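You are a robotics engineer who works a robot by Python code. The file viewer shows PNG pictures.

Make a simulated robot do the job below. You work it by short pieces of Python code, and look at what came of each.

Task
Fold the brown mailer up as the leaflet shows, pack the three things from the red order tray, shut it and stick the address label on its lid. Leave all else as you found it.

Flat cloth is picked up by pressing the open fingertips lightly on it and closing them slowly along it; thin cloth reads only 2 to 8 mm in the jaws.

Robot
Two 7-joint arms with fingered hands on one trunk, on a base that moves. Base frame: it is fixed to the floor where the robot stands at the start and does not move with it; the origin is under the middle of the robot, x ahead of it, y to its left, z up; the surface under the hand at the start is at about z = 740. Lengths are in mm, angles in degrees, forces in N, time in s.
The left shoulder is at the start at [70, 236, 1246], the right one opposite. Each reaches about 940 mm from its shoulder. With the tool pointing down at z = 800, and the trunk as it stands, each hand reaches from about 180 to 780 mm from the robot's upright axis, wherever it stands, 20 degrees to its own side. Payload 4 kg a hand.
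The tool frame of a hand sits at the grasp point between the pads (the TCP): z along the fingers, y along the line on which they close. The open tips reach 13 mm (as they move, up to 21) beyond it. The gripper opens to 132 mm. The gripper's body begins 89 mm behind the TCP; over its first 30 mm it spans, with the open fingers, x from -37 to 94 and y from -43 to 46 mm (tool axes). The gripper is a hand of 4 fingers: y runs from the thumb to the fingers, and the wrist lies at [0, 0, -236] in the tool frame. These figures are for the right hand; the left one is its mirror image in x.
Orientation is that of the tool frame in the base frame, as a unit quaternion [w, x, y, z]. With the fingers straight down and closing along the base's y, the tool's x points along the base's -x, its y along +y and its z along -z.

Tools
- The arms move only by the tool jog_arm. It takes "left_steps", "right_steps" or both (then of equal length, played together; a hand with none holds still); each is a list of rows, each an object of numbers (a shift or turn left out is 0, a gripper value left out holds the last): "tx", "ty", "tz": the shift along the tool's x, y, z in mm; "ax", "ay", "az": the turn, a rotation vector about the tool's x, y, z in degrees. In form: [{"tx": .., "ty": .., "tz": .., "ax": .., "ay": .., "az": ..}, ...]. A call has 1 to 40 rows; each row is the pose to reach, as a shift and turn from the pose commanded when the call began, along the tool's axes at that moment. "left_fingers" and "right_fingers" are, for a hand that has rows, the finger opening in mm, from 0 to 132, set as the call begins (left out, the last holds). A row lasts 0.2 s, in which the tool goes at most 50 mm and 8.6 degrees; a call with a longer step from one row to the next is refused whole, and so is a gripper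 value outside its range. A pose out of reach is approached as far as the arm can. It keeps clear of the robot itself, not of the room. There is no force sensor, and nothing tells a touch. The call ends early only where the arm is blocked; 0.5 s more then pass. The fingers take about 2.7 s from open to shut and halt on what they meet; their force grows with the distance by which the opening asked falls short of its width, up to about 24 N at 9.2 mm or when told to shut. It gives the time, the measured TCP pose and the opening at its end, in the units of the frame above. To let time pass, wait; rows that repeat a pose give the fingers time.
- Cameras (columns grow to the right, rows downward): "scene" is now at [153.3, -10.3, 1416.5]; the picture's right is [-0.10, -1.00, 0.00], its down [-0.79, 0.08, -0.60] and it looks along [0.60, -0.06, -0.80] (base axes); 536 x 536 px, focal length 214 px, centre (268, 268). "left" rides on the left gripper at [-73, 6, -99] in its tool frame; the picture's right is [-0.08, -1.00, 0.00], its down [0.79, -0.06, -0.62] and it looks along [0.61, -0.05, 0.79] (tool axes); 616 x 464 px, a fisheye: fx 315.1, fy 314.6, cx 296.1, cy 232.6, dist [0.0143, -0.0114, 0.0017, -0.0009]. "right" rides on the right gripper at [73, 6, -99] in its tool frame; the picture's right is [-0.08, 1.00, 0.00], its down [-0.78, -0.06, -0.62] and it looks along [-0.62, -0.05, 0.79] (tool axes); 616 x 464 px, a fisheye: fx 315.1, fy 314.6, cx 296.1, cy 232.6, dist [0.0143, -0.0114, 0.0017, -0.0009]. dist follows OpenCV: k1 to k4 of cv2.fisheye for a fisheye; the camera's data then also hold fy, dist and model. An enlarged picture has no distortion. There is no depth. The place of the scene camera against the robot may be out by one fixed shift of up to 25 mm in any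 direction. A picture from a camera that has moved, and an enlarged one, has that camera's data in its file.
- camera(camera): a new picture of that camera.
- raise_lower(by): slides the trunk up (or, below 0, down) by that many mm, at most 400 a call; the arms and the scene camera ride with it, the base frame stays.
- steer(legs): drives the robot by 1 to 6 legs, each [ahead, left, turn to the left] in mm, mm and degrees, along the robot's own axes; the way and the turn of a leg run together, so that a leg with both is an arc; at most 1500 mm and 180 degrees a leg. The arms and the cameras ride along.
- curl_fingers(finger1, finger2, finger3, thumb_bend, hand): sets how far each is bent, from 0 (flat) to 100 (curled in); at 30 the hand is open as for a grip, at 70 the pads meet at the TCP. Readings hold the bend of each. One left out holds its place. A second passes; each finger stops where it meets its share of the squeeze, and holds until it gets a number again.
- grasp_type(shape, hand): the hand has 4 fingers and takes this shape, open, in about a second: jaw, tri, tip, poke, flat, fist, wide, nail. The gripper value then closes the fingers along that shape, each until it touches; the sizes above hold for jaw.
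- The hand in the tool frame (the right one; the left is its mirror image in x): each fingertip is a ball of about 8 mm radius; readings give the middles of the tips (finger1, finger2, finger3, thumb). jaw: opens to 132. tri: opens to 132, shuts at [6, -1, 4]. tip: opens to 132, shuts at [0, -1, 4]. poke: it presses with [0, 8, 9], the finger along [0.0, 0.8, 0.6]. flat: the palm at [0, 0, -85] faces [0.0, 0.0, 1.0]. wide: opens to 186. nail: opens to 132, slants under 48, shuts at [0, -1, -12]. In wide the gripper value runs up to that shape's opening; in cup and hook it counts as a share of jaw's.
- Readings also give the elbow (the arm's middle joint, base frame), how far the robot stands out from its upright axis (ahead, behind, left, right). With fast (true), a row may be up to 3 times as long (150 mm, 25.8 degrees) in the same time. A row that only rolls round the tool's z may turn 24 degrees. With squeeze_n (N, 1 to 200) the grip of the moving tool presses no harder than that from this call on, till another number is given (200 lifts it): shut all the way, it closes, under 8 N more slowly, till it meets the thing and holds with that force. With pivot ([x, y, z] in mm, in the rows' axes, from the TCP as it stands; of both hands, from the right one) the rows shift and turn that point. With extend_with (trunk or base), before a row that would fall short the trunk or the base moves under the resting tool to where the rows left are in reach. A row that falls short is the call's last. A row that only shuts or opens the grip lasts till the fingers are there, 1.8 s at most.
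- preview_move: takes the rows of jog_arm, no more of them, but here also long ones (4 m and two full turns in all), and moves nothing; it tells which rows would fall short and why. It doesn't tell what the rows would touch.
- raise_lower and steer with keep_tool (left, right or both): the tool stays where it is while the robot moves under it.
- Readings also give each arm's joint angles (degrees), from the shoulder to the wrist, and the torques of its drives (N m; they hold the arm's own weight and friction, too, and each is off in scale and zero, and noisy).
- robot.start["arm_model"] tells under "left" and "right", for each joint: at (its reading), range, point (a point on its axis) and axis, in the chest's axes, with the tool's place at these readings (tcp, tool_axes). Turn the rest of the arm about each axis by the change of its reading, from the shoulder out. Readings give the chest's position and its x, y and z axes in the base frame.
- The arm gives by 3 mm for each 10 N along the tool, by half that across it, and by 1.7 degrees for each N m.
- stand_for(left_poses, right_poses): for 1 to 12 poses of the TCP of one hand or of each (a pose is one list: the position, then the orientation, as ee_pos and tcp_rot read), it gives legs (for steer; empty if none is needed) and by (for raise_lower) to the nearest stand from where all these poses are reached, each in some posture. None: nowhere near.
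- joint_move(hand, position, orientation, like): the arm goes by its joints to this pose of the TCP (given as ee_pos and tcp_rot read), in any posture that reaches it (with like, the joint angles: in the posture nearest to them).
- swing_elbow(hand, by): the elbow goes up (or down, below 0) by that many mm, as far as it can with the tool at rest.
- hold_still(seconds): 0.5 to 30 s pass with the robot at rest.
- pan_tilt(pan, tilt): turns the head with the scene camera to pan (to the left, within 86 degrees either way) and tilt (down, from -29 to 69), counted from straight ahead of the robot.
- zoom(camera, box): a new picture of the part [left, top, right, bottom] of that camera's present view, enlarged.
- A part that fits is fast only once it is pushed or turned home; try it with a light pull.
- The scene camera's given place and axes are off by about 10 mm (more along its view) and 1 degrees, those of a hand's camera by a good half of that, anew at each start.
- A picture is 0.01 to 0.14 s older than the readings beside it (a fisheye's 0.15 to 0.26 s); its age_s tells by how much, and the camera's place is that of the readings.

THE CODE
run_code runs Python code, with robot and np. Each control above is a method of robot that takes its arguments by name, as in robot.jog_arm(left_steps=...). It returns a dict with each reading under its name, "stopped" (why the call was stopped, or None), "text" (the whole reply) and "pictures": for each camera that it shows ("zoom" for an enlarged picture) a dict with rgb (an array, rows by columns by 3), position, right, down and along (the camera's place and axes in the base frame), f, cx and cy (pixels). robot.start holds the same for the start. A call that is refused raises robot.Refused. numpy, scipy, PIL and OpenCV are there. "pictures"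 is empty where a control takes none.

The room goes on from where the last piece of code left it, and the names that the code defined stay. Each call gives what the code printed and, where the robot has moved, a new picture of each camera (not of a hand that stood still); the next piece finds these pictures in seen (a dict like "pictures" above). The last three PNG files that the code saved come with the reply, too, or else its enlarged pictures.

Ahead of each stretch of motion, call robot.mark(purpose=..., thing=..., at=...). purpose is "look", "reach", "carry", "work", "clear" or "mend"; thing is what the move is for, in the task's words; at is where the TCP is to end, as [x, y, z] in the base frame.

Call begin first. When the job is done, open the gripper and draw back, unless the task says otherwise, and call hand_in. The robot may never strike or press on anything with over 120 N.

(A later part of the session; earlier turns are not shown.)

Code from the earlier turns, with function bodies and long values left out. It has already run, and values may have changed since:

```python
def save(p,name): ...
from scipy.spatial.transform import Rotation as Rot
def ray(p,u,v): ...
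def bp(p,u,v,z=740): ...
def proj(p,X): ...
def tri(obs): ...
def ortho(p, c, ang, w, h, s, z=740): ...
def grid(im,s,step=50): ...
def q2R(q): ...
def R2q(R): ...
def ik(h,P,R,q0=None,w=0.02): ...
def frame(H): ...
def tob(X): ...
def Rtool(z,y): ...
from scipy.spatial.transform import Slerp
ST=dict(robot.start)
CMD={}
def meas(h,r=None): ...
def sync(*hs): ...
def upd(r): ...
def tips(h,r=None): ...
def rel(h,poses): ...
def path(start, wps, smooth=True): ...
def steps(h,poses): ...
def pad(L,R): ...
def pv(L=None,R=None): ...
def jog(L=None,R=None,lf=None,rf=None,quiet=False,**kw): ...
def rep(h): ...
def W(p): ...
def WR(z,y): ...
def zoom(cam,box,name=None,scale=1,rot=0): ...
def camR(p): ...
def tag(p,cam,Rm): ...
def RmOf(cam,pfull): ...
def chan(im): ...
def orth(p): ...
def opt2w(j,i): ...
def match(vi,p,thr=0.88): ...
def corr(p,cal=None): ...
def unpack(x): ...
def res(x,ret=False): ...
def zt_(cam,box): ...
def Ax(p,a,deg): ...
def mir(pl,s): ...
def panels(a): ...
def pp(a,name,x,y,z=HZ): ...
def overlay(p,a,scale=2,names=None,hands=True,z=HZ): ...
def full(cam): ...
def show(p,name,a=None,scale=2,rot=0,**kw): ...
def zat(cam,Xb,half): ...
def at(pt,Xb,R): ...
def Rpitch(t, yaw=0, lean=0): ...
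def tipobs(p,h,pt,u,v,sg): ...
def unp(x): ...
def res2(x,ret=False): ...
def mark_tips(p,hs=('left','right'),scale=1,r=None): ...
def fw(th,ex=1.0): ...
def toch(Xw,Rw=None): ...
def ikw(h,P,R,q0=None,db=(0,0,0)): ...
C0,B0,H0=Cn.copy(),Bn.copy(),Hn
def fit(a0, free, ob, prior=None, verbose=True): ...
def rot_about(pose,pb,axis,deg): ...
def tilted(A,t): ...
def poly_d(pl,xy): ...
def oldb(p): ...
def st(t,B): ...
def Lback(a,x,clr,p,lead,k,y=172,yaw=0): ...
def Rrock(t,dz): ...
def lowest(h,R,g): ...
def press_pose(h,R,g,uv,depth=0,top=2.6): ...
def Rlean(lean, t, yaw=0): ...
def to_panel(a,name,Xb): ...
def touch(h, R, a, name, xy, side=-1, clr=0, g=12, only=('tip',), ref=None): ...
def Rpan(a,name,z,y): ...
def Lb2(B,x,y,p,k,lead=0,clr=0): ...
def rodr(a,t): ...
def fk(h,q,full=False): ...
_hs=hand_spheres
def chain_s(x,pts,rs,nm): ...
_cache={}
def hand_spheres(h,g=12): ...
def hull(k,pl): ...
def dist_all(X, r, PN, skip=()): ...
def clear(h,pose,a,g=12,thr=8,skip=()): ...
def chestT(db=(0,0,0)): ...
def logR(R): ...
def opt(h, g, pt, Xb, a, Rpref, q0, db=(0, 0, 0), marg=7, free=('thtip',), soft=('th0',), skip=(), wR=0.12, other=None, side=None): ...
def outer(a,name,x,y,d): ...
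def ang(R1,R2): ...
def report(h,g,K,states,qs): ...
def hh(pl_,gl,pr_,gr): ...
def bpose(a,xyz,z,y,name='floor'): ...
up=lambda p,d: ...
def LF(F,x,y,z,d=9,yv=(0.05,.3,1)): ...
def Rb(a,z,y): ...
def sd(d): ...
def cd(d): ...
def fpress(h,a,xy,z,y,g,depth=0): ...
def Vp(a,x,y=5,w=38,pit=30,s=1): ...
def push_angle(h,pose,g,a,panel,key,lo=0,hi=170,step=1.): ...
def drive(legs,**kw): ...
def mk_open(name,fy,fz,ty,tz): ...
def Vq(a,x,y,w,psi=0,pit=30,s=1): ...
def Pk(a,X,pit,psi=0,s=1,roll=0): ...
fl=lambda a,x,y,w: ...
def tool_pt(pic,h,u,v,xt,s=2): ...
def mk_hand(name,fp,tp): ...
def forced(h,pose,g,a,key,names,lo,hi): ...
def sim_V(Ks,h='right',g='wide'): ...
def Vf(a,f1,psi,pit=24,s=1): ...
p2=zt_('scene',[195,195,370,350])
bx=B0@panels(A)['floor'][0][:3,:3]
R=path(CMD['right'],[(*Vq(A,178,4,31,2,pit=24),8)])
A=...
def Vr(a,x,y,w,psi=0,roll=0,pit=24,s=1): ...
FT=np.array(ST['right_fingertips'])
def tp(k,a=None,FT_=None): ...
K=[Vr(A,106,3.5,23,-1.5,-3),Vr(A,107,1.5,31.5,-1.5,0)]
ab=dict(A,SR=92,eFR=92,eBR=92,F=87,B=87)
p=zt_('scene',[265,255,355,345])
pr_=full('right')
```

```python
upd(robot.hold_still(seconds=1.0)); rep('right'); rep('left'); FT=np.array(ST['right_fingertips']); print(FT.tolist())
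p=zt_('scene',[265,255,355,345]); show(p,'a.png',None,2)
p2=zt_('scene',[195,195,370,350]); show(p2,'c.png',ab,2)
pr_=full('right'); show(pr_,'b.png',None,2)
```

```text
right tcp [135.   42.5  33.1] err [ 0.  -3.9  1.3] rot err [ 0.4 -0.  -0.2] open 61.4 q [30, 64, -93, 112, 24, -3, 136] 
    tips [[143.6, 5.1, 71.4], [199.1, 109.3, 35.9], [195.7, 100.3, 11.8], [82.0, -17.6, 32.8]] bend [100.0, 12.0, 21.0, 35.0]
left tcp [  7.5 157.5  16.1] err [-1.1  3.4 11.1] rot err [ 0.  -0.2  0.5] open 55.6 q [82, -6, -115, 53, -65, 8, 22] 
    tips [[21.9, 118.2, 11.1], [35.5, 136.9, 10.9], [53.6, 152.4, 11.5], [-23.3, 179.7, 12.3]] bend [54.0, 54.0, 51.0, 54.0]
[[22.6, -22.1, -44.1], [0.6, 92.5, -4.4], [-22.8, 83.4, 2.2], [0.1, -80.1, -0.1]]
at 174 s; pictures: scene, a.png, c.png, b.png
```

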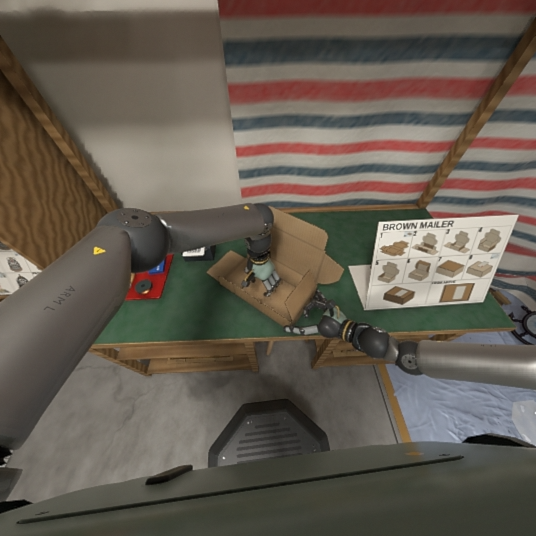

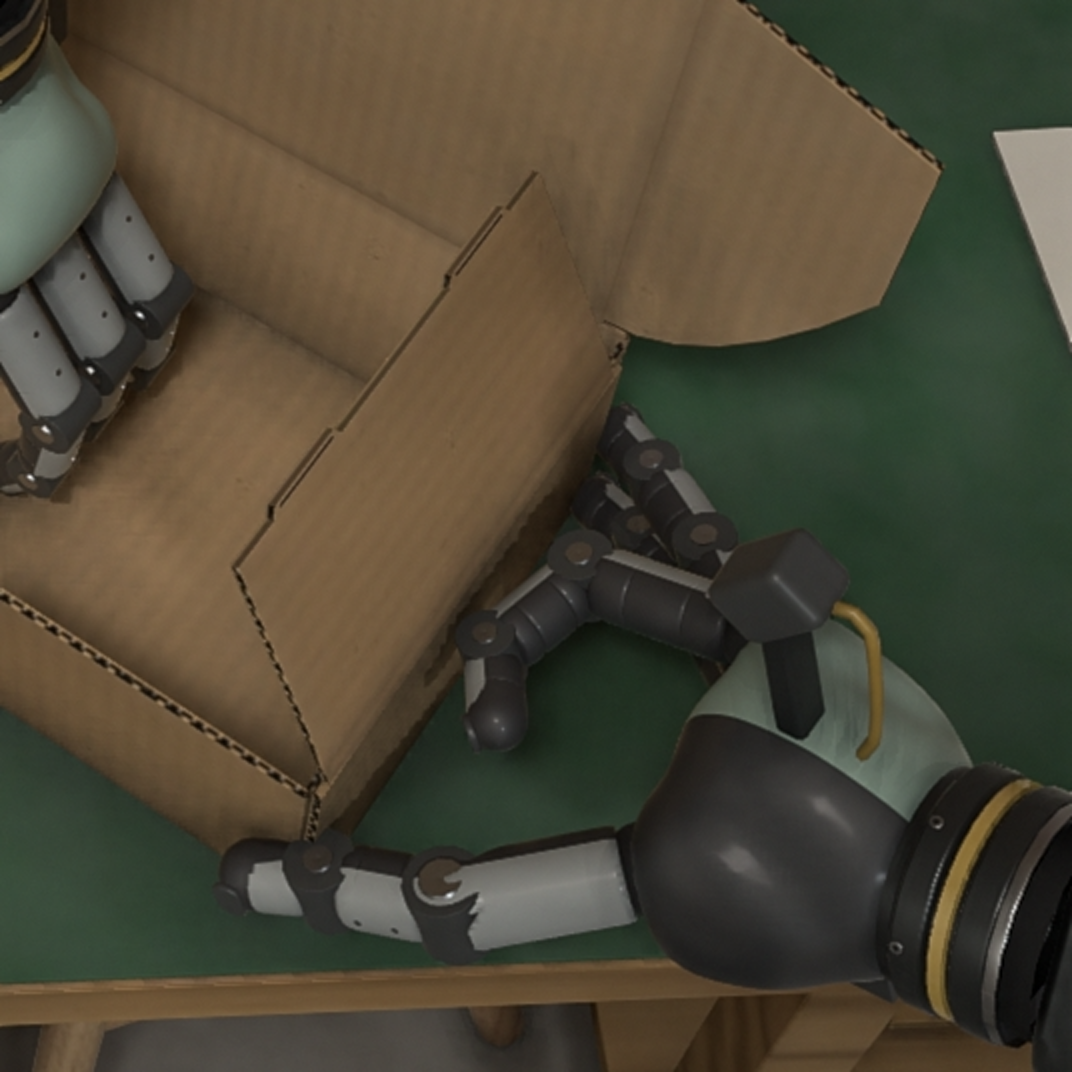

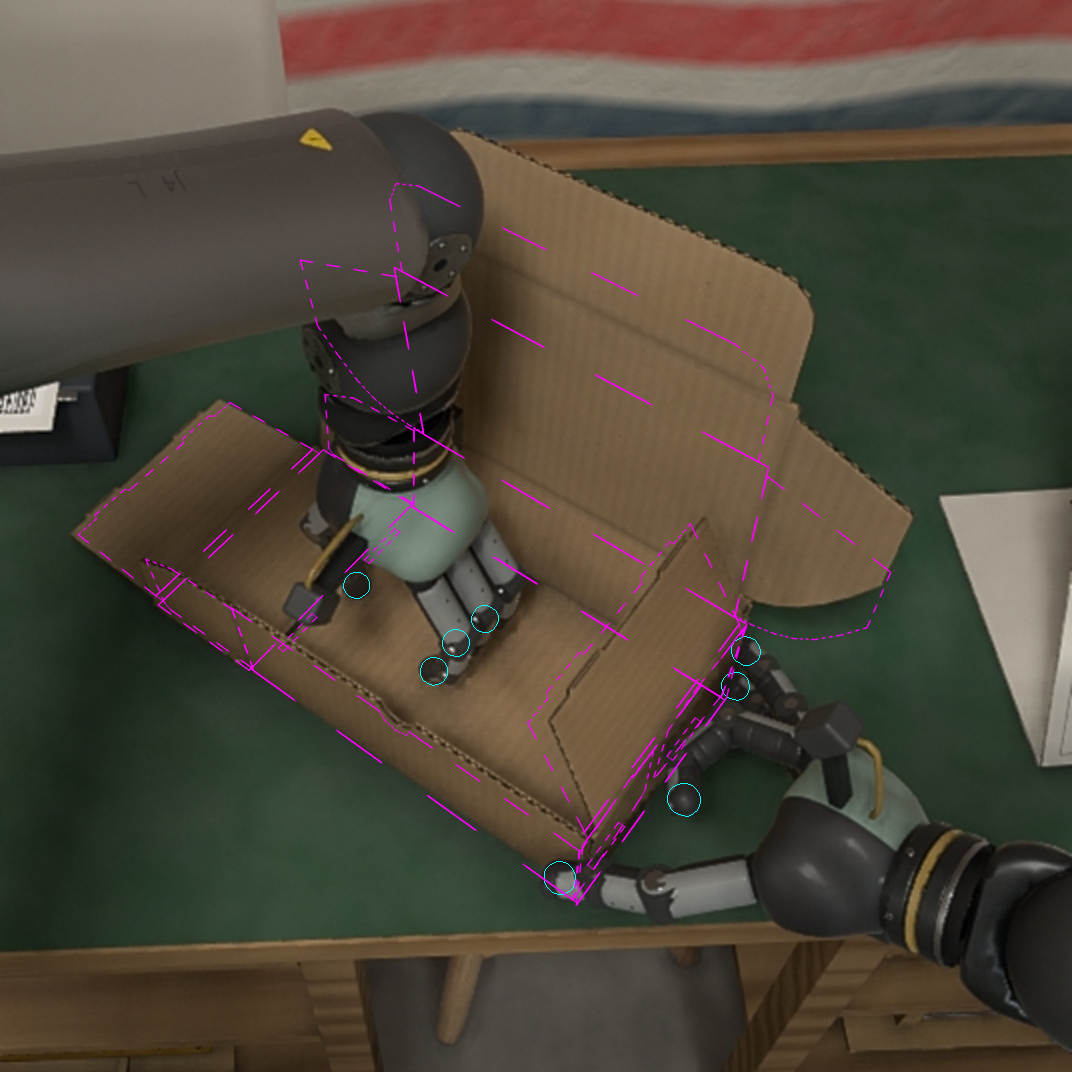

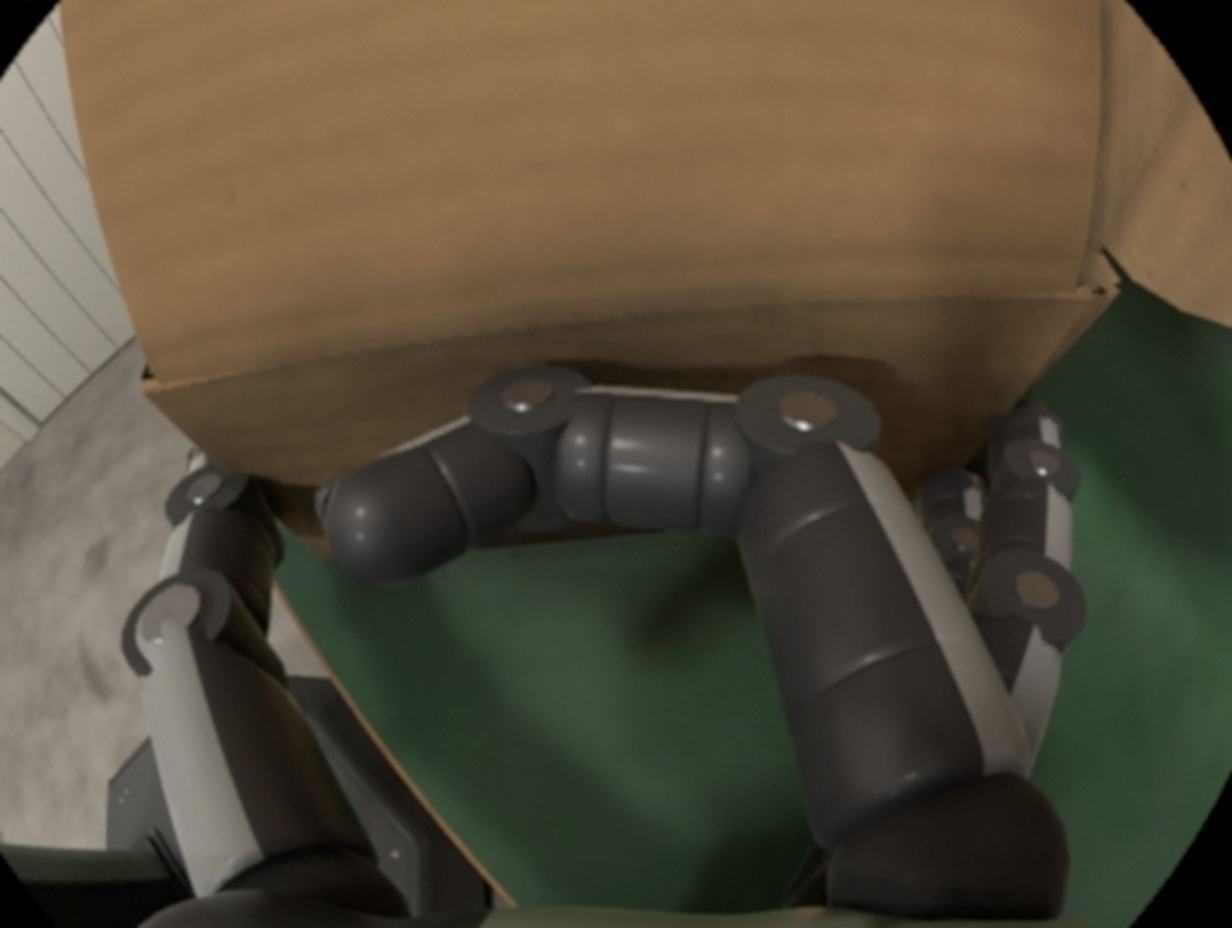

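```python
ac=fit(dict(A,SR=88,F=90,B=82,eFR=90,eBR=90),['u','v','yaw','SR','rR','F','B','lid'],[(p,2,'IR',272,70.5,536,173),(p,2,'IR',272,-70.5,236,568),(p,2,'SR',193,-77.5,320,790),(p,2,'SR',193,77.5,619,368),(p,2,'eFR',114.5,-149,305,792),(p,2,'eBR',114.5,149.5,628,335),(p,2,'wR',172.5,271,941,168),(p,2,'wR',172.5,215,880,304),(pr_,2,'SR',193,77.5,1110,290),(pr_,2,'SR',193,-77.5,147,386),(pr_,2,'eBR',114.5,149.5,1117,287),(p2,2,'IL',-272,-70.5,71,534),(p2,2,'IL',-272,70.5,220,400),(p2,2,'eFL',-186.5,-133,143,560),(p2,2,'lid',107,300,799,406)])
show(p,'a.png',ac,2); show(pr_,'b.png',ac,2)
print(tp(meas('right'),ac))
for n,pts in (('eFR',[(162,-145.5),(186.5,-133)]),('eBR',[(162,146.5),(186.5,134)])):
    for x,y in pts: print(n,to_panel(ac,'floor',pp(ac,n,x,y,1.5)).round(1))
print(clear('left',meas('left'),ac,56,10))
```

```text
{'u': 51.6, 'v': 119.0, 'yaw': -38.4, 'SR': 88.7, 'rR': 17.1, 'F': 87.5, 'B': 78.7, 'lid': 10.1} res [0.8, 0.7, 1.0, 1.3, 0.8, 0.7, 0.8, 1.1, 5.4, 1.6, 2.0, 1.5, 1.0, 1.6, 1.3]
[[142.9, -32.1, 71.1], [121.6, 84.0, 35.6], [124.5, 74.8, 11.5], [108.7, -88.2, 32.5]]
eFR [114.5 -31.6  73. ]
eFR [114.5  -6.6  61.6]
eBR [114.5  43.2  79.9]
eBR [114.5  16.8  72.5]
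{'floor': ('f1tip', 0), 'table': ('f1tip', 3)}
at 174 s; pictures: a.png, b.png
```

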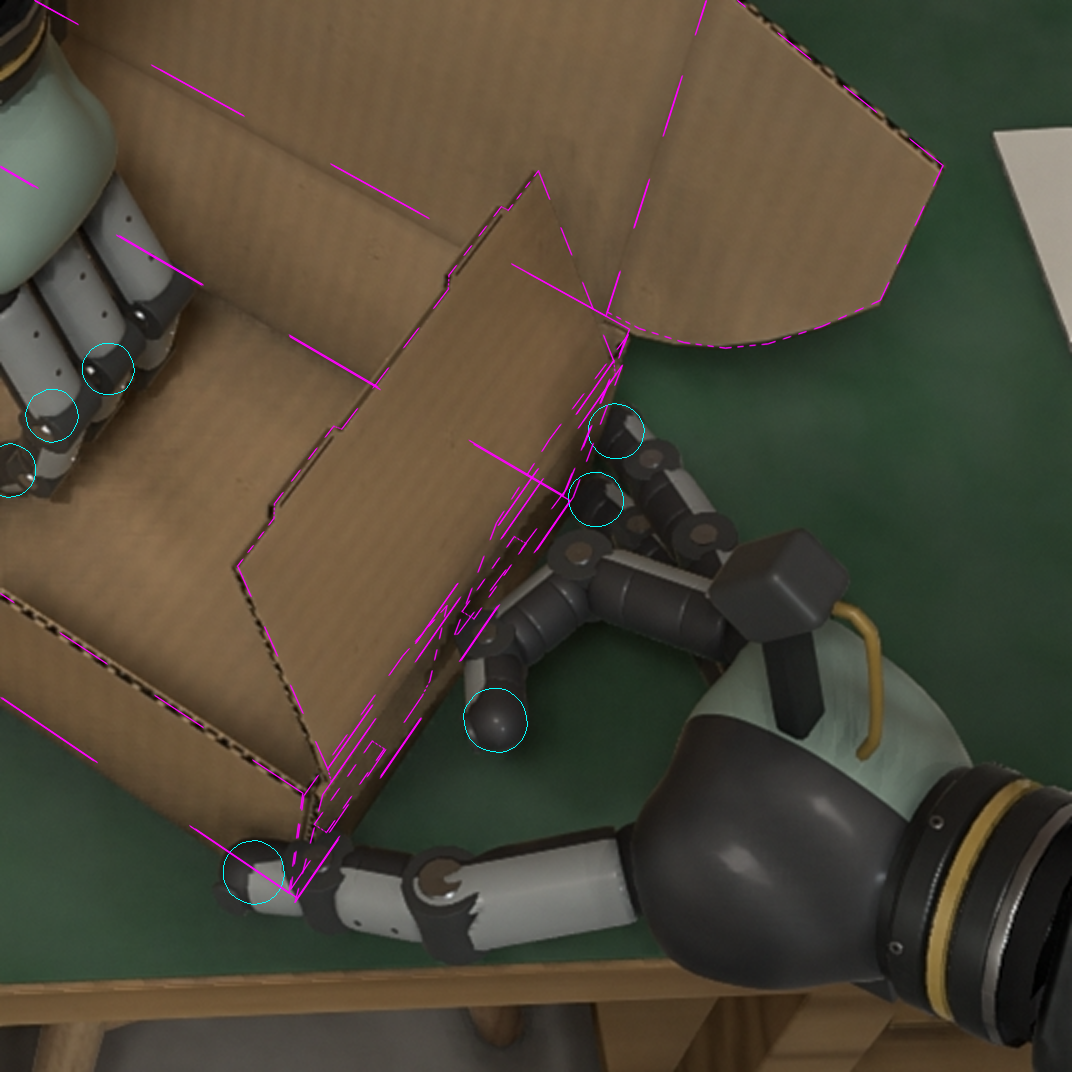

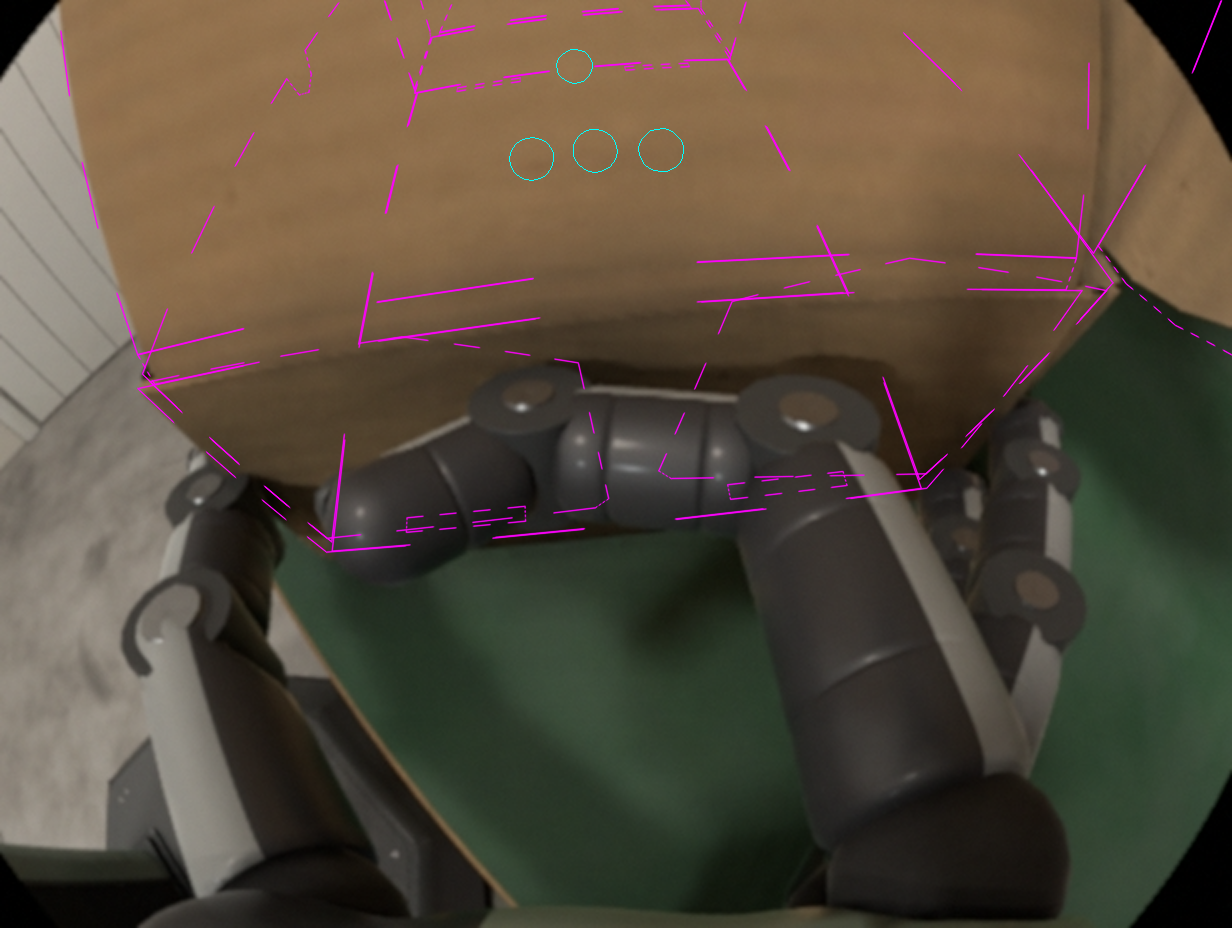

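```python
A=dict(ac)
robot.mark(purpose='mend',thing='grip on the back wall of the mailer',at=CMD['right'][0].round().tolist())
upd(robot.curl_fingers(finger2=0,finger3=0,hand='right')); rep('right'); FT=np.array(ST['right_fingertips']); print(FT.tolist(),tp(meas('right')))
p=zt_('scene',[265,255,355,345]); show(p,'a.png',A,2)
pr_=full('right'); show(pr_,'b.png',A,2)
```

```text
right tcp [132.5  43.6  32. ] err [-2.4 -2.7  0.2] rot err [0.5 0.3 1.1] open 60.5 q [31, 64, -93, 111, 23, -2, 137] 
    tips [[142.2, 6.3, 70.2], [205.7, 115.3, 36.4], [211.4, 109.0, 14.8], [80.8, -17.0, 31.6]] bend [100.0, 1.0, 2.0, 35.0]
[[22.6, -22.1, -44.1], [0.0, 102.0, -10.4], [-23.2, 100.8, -9.5], [0.0, -79.7, 0.4]] [[141.0, -32.0, 69.9], [123.1, 92.8, 36.1], [131.4, 91.4, 14.5], [107.3, -88.4, 31.3]]
at 176 s; pictures: scene, right, a.png, b.png
```

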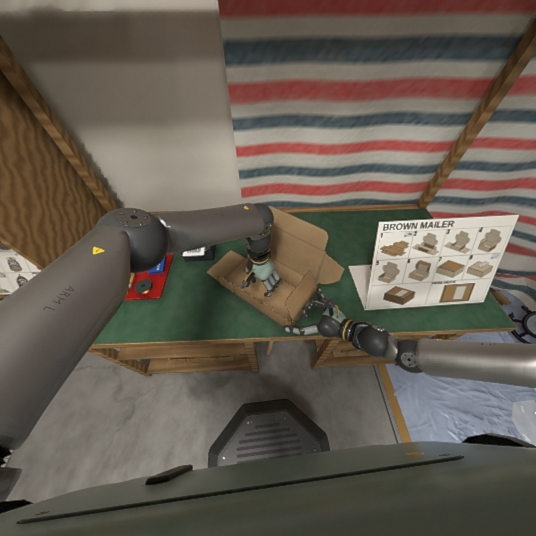

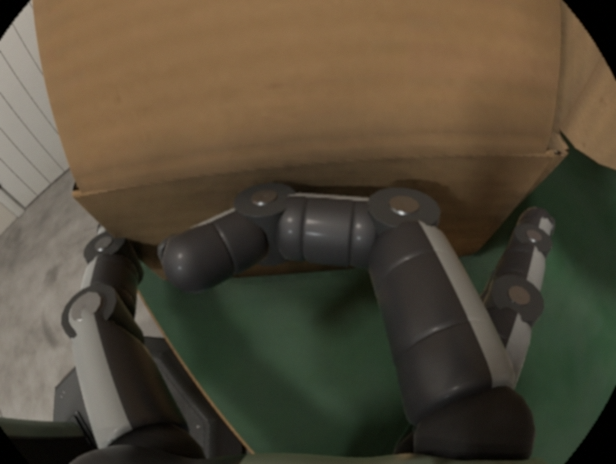

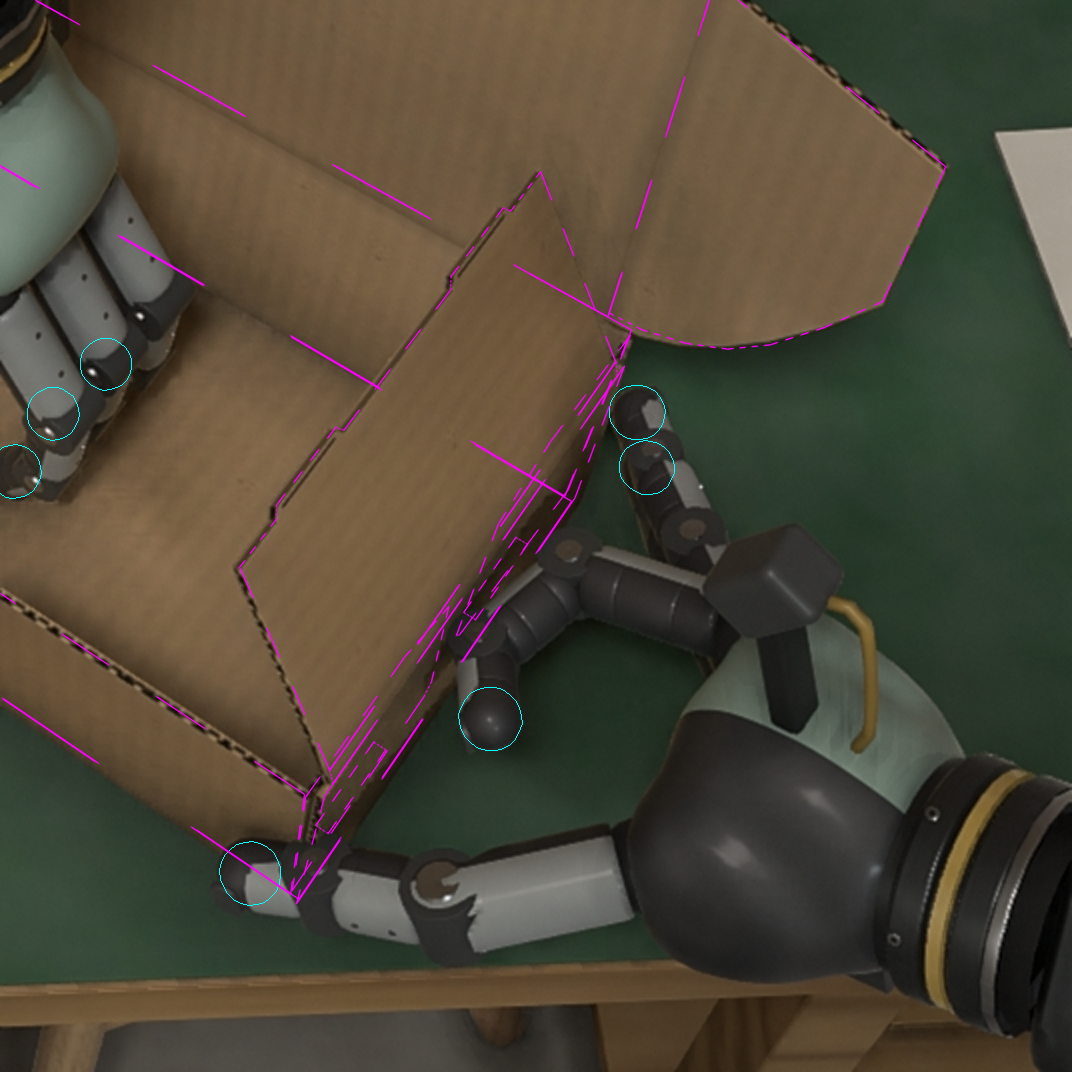

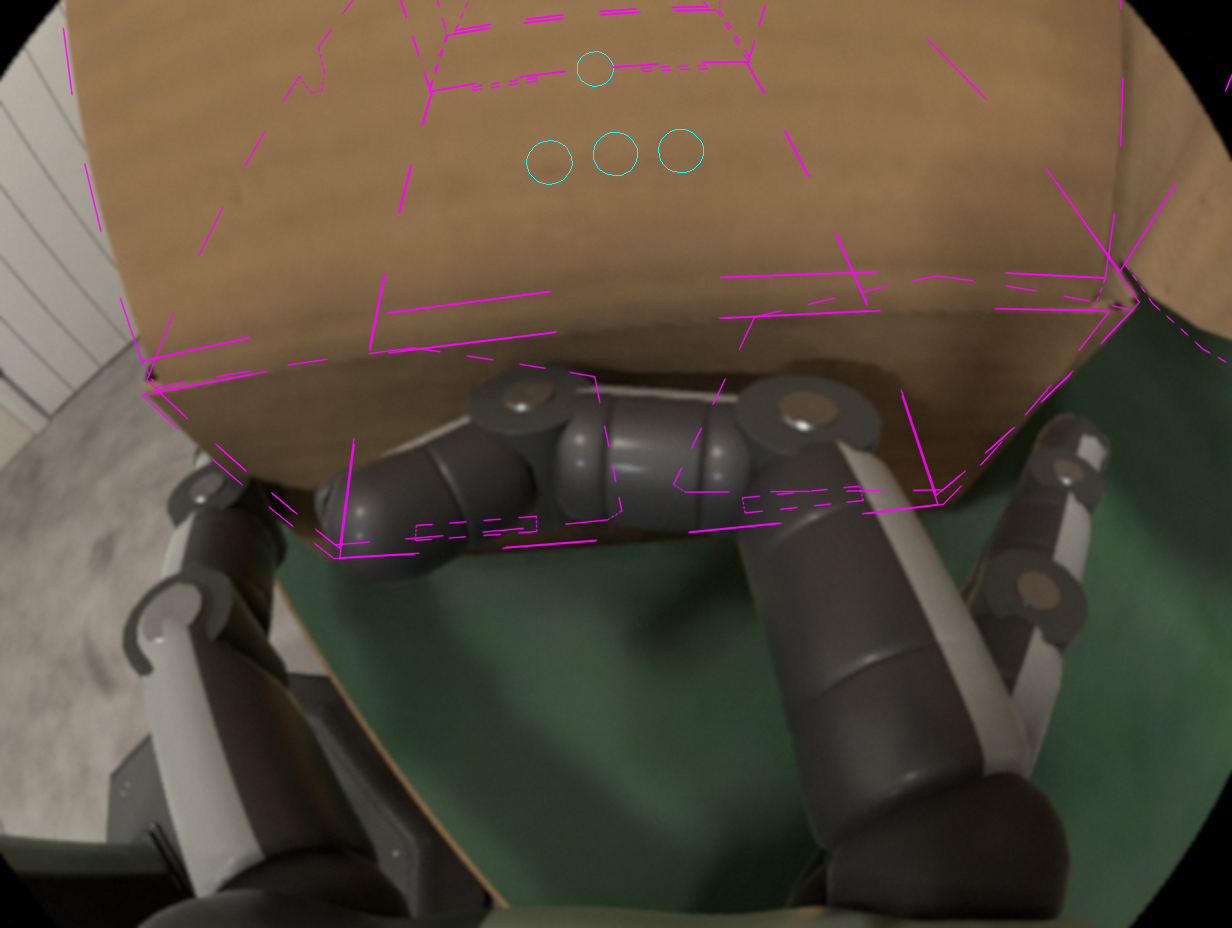

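```python
k=rot_about(CMD['right'],fl(A,113,-60,30),[0,0,1],3.8); print(tp(k))
jog(None,path(CMD['right'],[(*k,3)]),quiet=True)
upd(robot.curl_fingers(finger2=30,hand='right')); upd(robot.hold_still(seconds=0.7)); rep('right'); FT=np.array(ST['right_fingertips']); print(FT.tolist(),tp(meas('right')))
p=zt_('scene',[265,255,355,345]); show(p,'a.png',A,2)
pr_=full('right'); show(pr_,'b.png',A,2)
```

```text
[[138.3, -27.0, 70.1], [114.7, 96.7, 35.7], [123.4, 95.6, 14.2], [107.7, -85.1, 31.3]]
right tcp [132.3  44.5  32.7] err [ 0.4 -3.9  0.9] rot err [0.5 0.1 0. ] open 63.0 q [32, 65, -93, 110, 20, 1, 137] 
    tips [[146.3, 3.5, 73.0], [196.7, 117.7, 36.2], [208.5, 112.5, 16.4], [83.2, -19.8, 32.2]] bend [100.0, 6.0, 2.0, 34.0]
[[22.6, -23.8, -49.2], [0.1, 97.3, -7.2], [-23.1, 100.3, -10.7], [-0.1, -80.9, -0.1]] [[146.0, -31.7, 72.7], [114.6, 89.1, 35.9], [127.0, 92.4, 16.1], [111.0, -89.2, 31.9]]
at 179 s; pictures: scene, right, left, a.png, b.png
```

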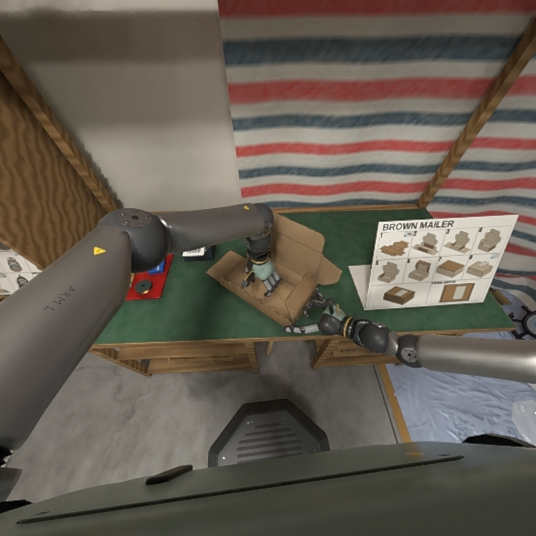

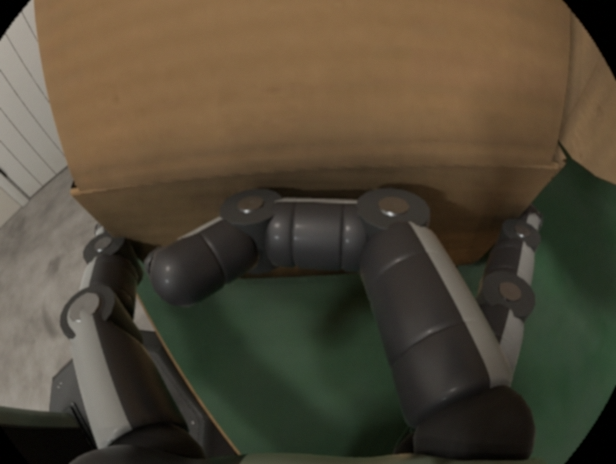

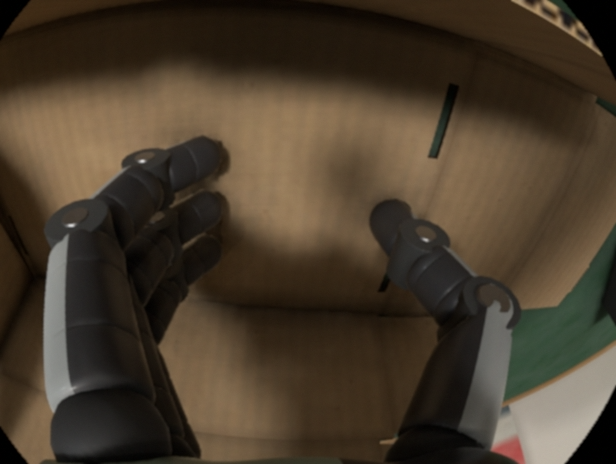

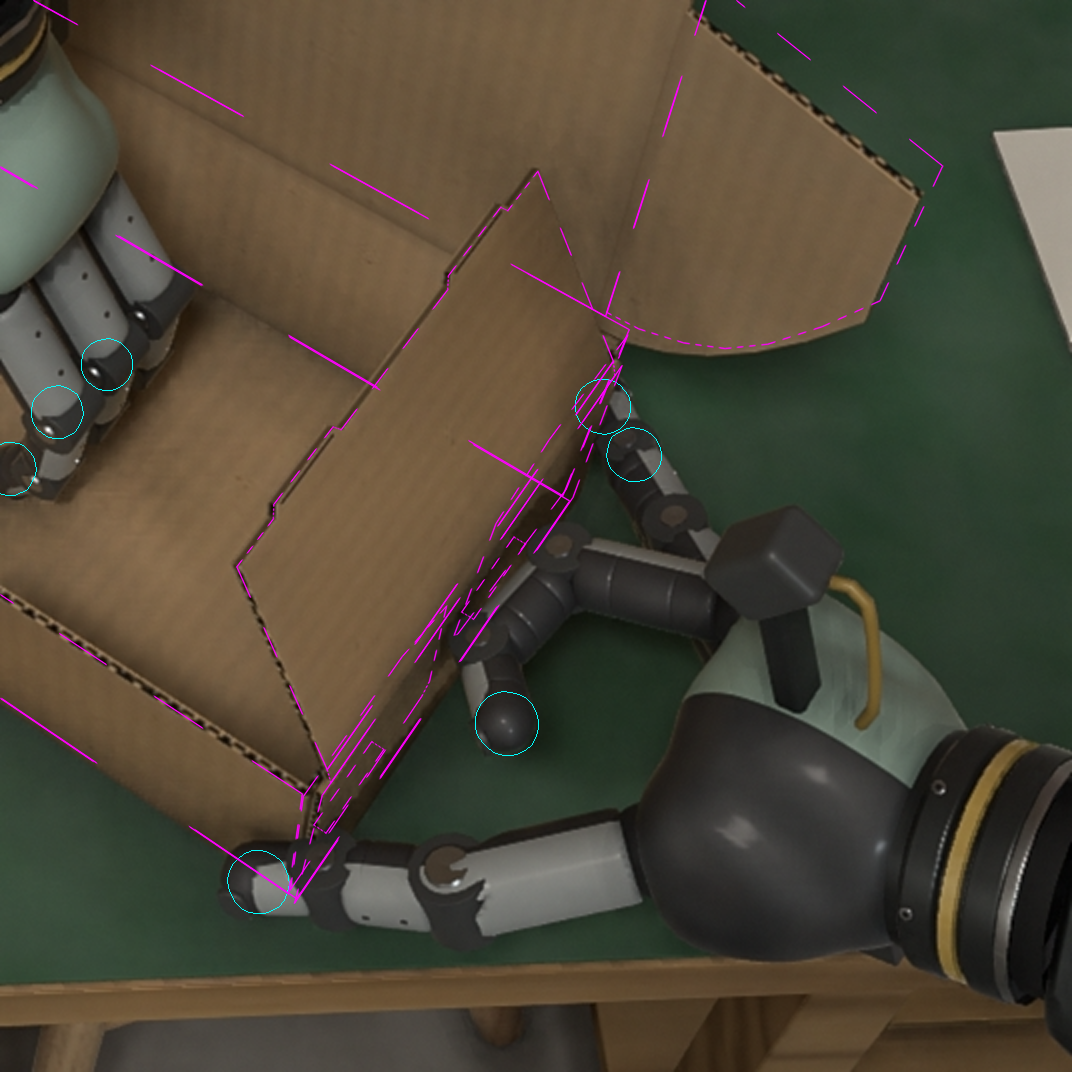

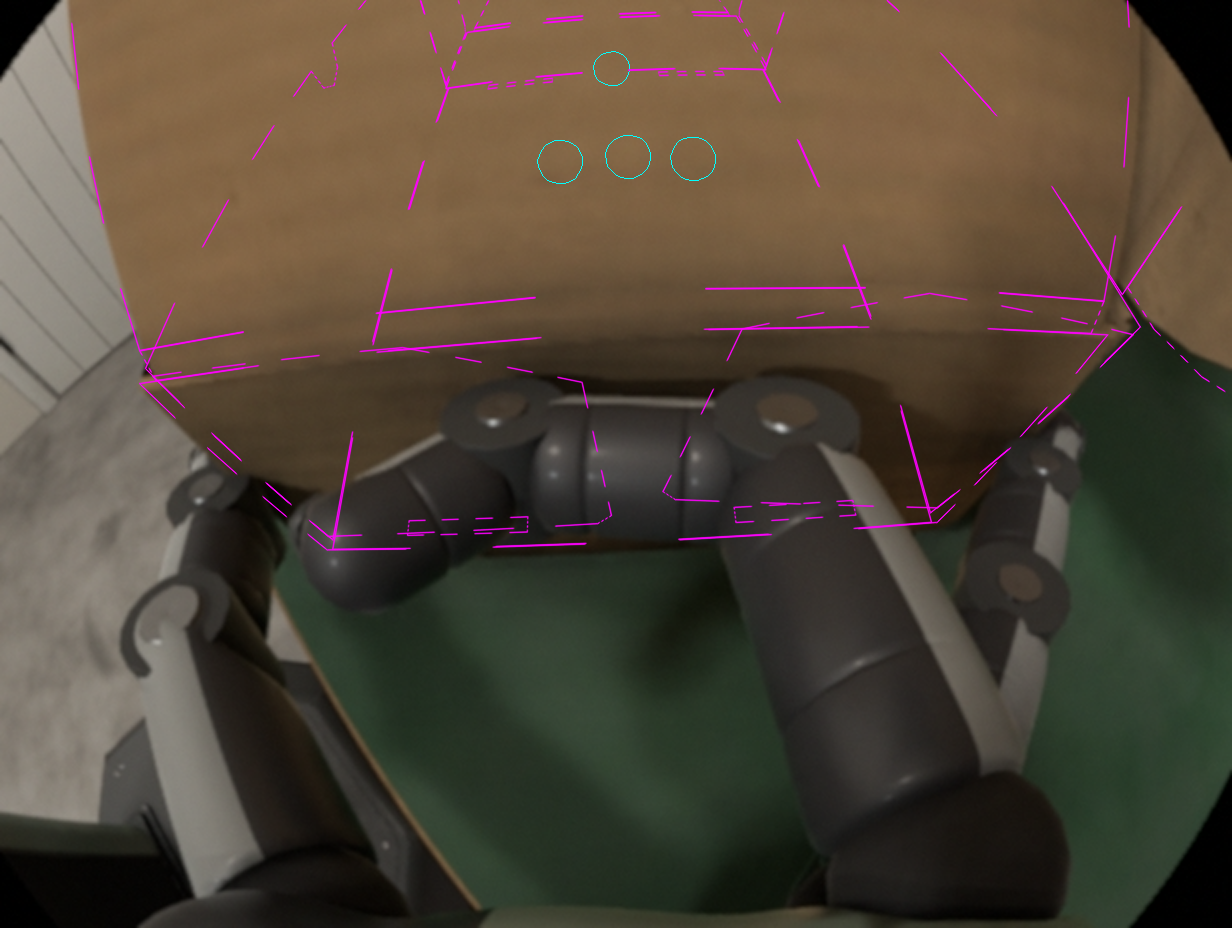

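```python
ac=fit(dict(A,B=82),['u','v','yaw','SR','rR','F','B','lid'],[(p,2,'IR',272,70.5,535,171),(p,2,'IR',272,-70.5,236,566),(p,2,'SR',193,-77.5,320,789),(p,2,'eFR',114.5,-149,305,791),(p,2,'eBR',114.5,149.5,625,345),(p,2,'wR',172.5,271,921,196),(p,2,'wR',172.5,215,866,321),(p,2,'wR',107,293,691,12),(pr_,2,'SR',193,77.5,1122,333),(pr_,2,'SR',193,-77.5,145,384),(p2,2,'IL',-272,-70.5,71,534),(p2,2,'IL',-272,70.5,220,400)],prior={'lid':1})
A=dict(ac)
q=zt_('scene',[305,270,330,295]); show(q,'a.png',None,2)
q2=zt_('right',[480,100,600,220]); show(q2,'b.png',None,2)
def mk_V(name):
    a,nm=_hs('right',12); keep=[i for i,n in enumerate(nm) if n[0] not in 'ft']; S=[tuple(a[i])+(nm[i],) for i in keep]
    S+=chain_s(23,[(-23,-47),(-4,-35),(26,-43),(36,-90)],[8,9.5,10.5,11],'f1')
    for x,n in ((0,'f2'),(-23,'f3')): S+=chain_s(x,[(98,-8),(82,-30),(62,-58),(36,-90)],[8,9,10.5,11],n)
    S+=chain_s(0,[(-81,0),(-78,-24),(-60,-51),(-34,-88)],[8.5,10,11.5,13],'th')
    for h in ('right','left'):
        a=np.array([s[:4] for s in S],float)
        if h=='left': a[:,0]*=-1
        _cache[h,name]=(a,[s[4] for s in S])
mk_V('V')
S_,nm=hand_spheres('right','V'); P,R_=meas('right')
for n in ('cam','palm','f1'):
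    X=np.array([to_panel(A,'floor',x) for x,m in zip(tob(P+S_[:,:3]@R_.T),nm) if m.startswith(n)]); print(n,X.min(0).round(),X.max(0).round())
```

```text
{'u': 51.9, 'v': 119.4, 'yaw': -38.4, 'SR': 88.7, 'rR': 17.4, 'F': 88.1, 'B': 82.3, 'lid': 9.9} res [0.6, 0.4, 1.1, 0.0, 1.7, 0.4, 0.2, 1.0, 2.4, 0.7, 1.6, 1.1]
cam [173.  -2. 135.] [220.  -2. 145.]
palm [194. -36.  53.] [231.  21. 102.]
f1 [133. -31.  67.] [172.  25.  85.]
at 179 s; pictures: a.png, b.png
```

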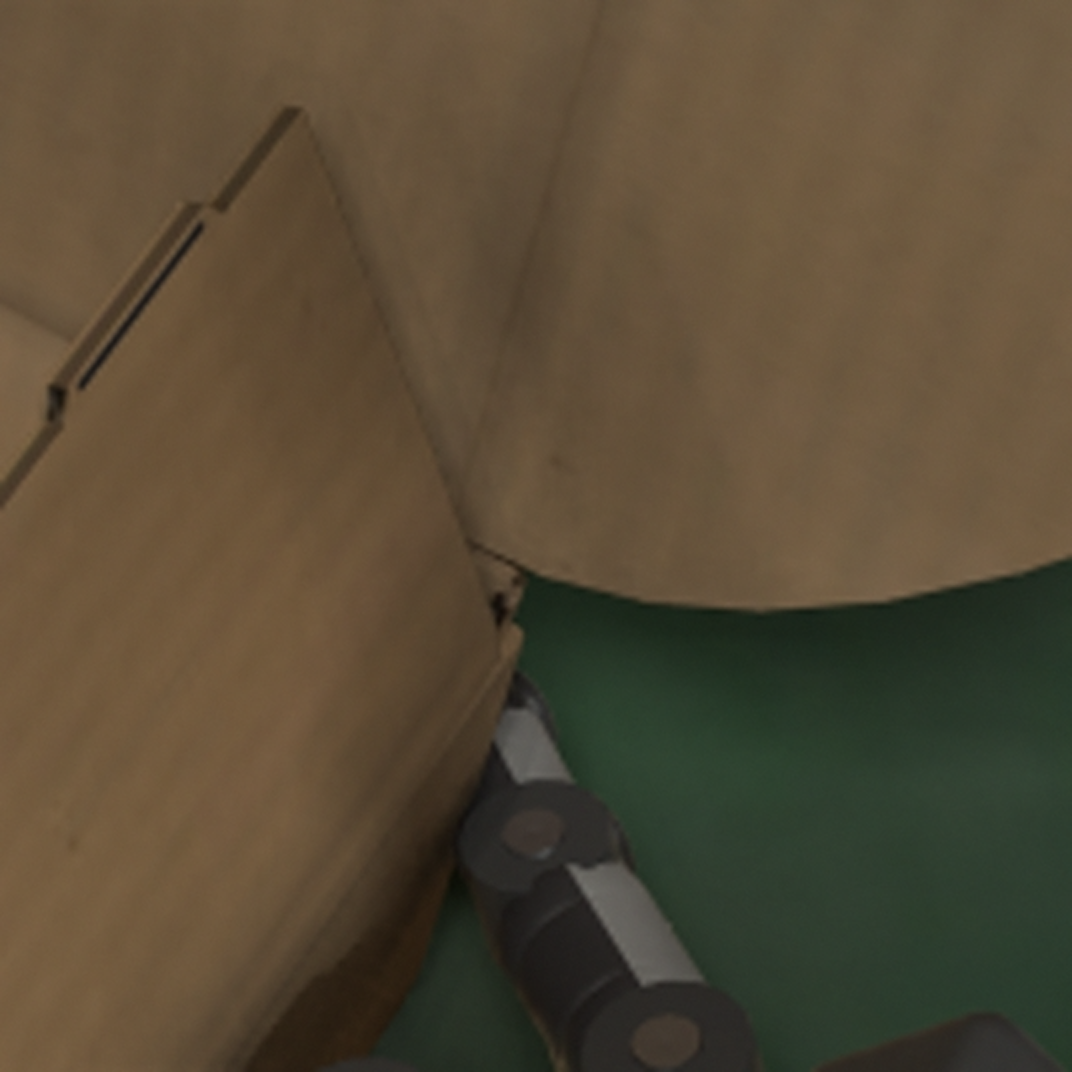

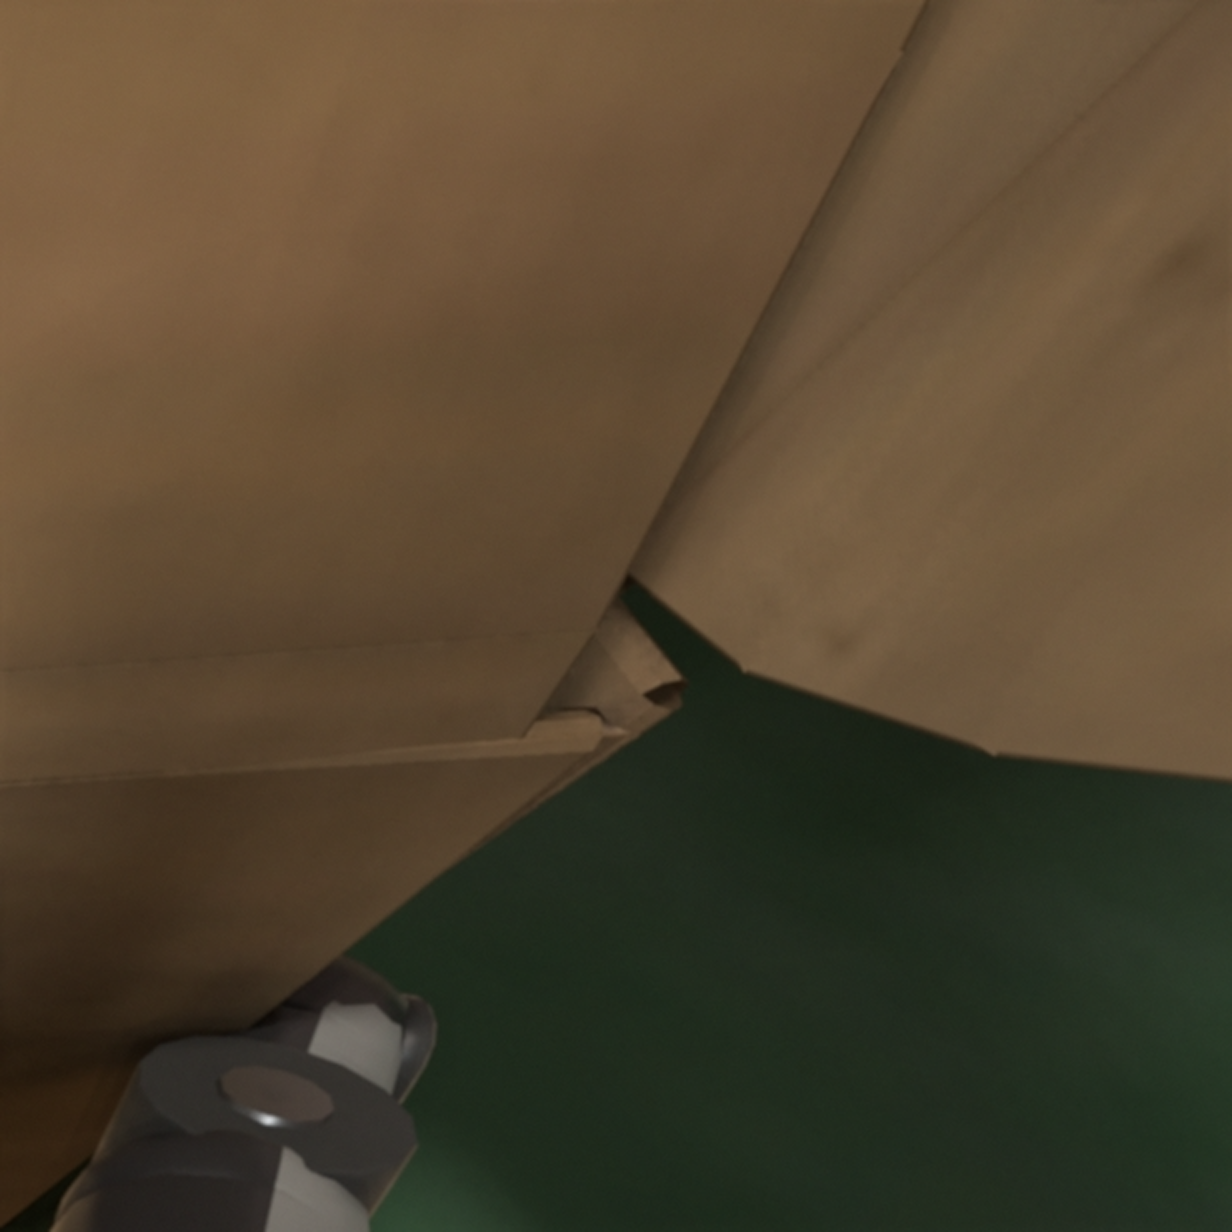

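```python
TH132=np.array([0,-76,4.])
def LT(a,X,lean,pit=0,yaw=0):
    z=np.array([sd(lean),sd(pit),-cd(lean)]); R_=Rpan(a,'floor',z,[sd(yaw),-cd(yaw),0]); return at(TH132,X,R_),R_
def roll_pt(a,c,xp,y=12,side='R',d=9): 
    aa=dict(a); aa['r'+side]=min(c/2+3,90) ; aa['I'+side]=c-aa['r'+side]; return outer(aa,'I'+side,xp if side=='R' else -xp,y,d),aa
q=None; Rp=meas('right')
for c,xp,ln in [(28,262,0),(50,258,0),(70,254,2),(90,252,5),(120,252,9),(150,252,13),(170,252,15),(180,252,15)]:
    X,aa=roll_pt(A,c,xp); k=LT(A,X,ln); r=ikw('left',*k,q if q is not None else [82,-5,-115,54,-65,8,-70]); q=r[0]
    print(c,to_panel(A,'floor',X).round(),np.round(q).astype(int),r[1:3],clear('left',k,aa,132,12),hh(k,132,Rp,'V'))
```

```text
28 [ 98.  12. 144.] [ 105   -7 -114   94  -63   13  -31] (np.float64(0.0), np.float64(0.0)) {'IR': ('thtip', 0)} ('th0', 'cam', 50)
50 [ 79.  12. 130.] [ 103   -5 -115   93  -63   11  -34] (np.float64(0.0), np.float64(0.0)) {'IR': ('thtip', 0)} ('thtip', 'f11', 65)
70 [ 68.  12. 112.] [  99   -3 -115   92  -62   10  -37] (np.float64(0.0), np.float64(0.0)) {'IR': ('thtip', 0)} ('thtip', 'f11', 62)
90 [62. 12. 93.] [  95    0 -115   90  -62    9  -42] (np.float64(0.0), np.float64(0.0)) {'IR': ('thtip', 0)} ('thtip', 'f11', 60)
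120 [62. 12. 64.] [  89    2 -113   87  -61    8  -47] (np.float64(0.0), np.float64(0.0)) {'IR': ('thtip', 0)} ('f3tip', 'thtip', 48)
150 [76. 12. 39.] [  84    3 -111   83  -60    7  -51] (np.float64(0.0), np.float64(0.0)) {'IR': ('thtip', 0)} ('f30', 'thtip', 34)
170 [92. 12. 28.] [  81    3 -110   82  -60    6  -52] (np.float64(0.0), np.float64(0.0)) {'eBR': ('thtip', 12), 'IR': ('thtip', 0)} ('f30', 'th0', 29)
180 [101.  12.  25.] [  81    2 -110   82  -60    5  -52] (np.float64(0.0), np.float64(0.0)) {'eFR': ('thtip', 12), 'eBR': ('thtip', 3), 'SR': ('thtip', 6), 'IR': ('thtip', 0), 'table': ('f1tip', 10)} ('th1', 'f11', 23)
at 179 s; pictures: none, as the robot has not moved
```

```python
l0=CMD['left']; X,aa=roll_pt(A,28,262); kc=LT(A,X,0); kpre=(kc[0]+bx@np.array([9,0,20.]),kc[1])
sl=Slerp([0,1],Rot.from_matrix([l0[1],kc[1]]))
w1=up(l0,14); w2=(W(fl(A,-55,-8,95)),sl(.1).as_matrix()); w3=(W(fl(A,20,-45,178)),sl(.62).as_matrix())
L=path(l0,[(*w1,3),(*w2,3),(*w3,6),(*kpre,6)])
rm=meas('right'); r0=CMD['right']; r1=(r0[0]+B0@np.array([1.2,-2.5,0]),r0[1])
R=path(r0,[(*r1,3)])
for i,k in enumerate(L):
    g=min(132,56+10*max(0,i-2)); print(i,g,to_panel(A,'floor',tob(k[0])).round(),clear('left',k,A,g,15,skip=('floor',)),hh(k,g,rm,'V'))
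_=pv(L,R)
```

```text
0 56 [-56.   0.   7.] {'SL': ('th0', 12), 'table': ('f1tip', -6)} ('f11', 'thtip', 121)
1 56 [-56.   0.  12.] {'SL': ('th0', 15), 'table': ('f1tip', -1)} ('f11', 'thtip', 122)
2 56 [-56.   0.  19.] {'table': ('f1tip', 6)} ('f11', 'thtip', 122)
3 66 [-56.  -1.  38.] {} ('f11', 'thtip', 121)
4 76 [-56.  -4.  69.] {} ('f21', 'f11', 121)
5 86 [-55.  -8.  95.] {} ('f3tip', 'f11', 120)
6 96 [-50. -13. 114.] {} ('f3tip', 'f11', 112)
7 106 [-40. -19. 133.] {} ('f3tip', 'f11', 106)
8 116 [-27. -26. 150.] {} ('f3tip', 'f11', 105)
9 126 [-11. -33. 165.] {} ('f3tip', 'cam', 103)
10 132 [  5. -40. 174.] {} ('f3tip', 'cam', 103)
11 132 [ 20. -45. 178.] {} ('f3tip', 'cam', 106)
12 132 [ 34. -49. 178.] {} ('f3tip', 'cam', 108)
13 132 [ 48. -53. 178.] {} ('f3tip', 'cam', 111)
14 132 [ 62. -57. 177.] {} ('thtip', 'cam', 112)
15 132 [ 77. -60. 175.] {} ('thtip', 'cam', 90)
16 132 [ 92. -62. 172.] {'IR': ('thtip', 8)} ('thtip', 'cam', 67)
17 132 [107. -64. 168.] {} ('thtip', 'cam', 44)
L steps 18 (np.float64(31.0), np.float64(8.0))
R steps 18 (np.float64(0.9), np.float64(0.0))
every row is in reach
left fingertips at the last pose, as now bent (base frame): [[505.0, -259.0, 905.0], [497.0, -281.0, 904.0], [488.0, -302.0, 904.0], [570.0, -303.0, 905.0]]
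right fingertips at the last pose, as now bent (base frame): [[551.0, -339.0, 814.0], [675.0, -345.0, 777.0], [675.0, -357.0, 757.0], [506.0, -289.0, 773.0]]
at 179 s; pictures: scene
```

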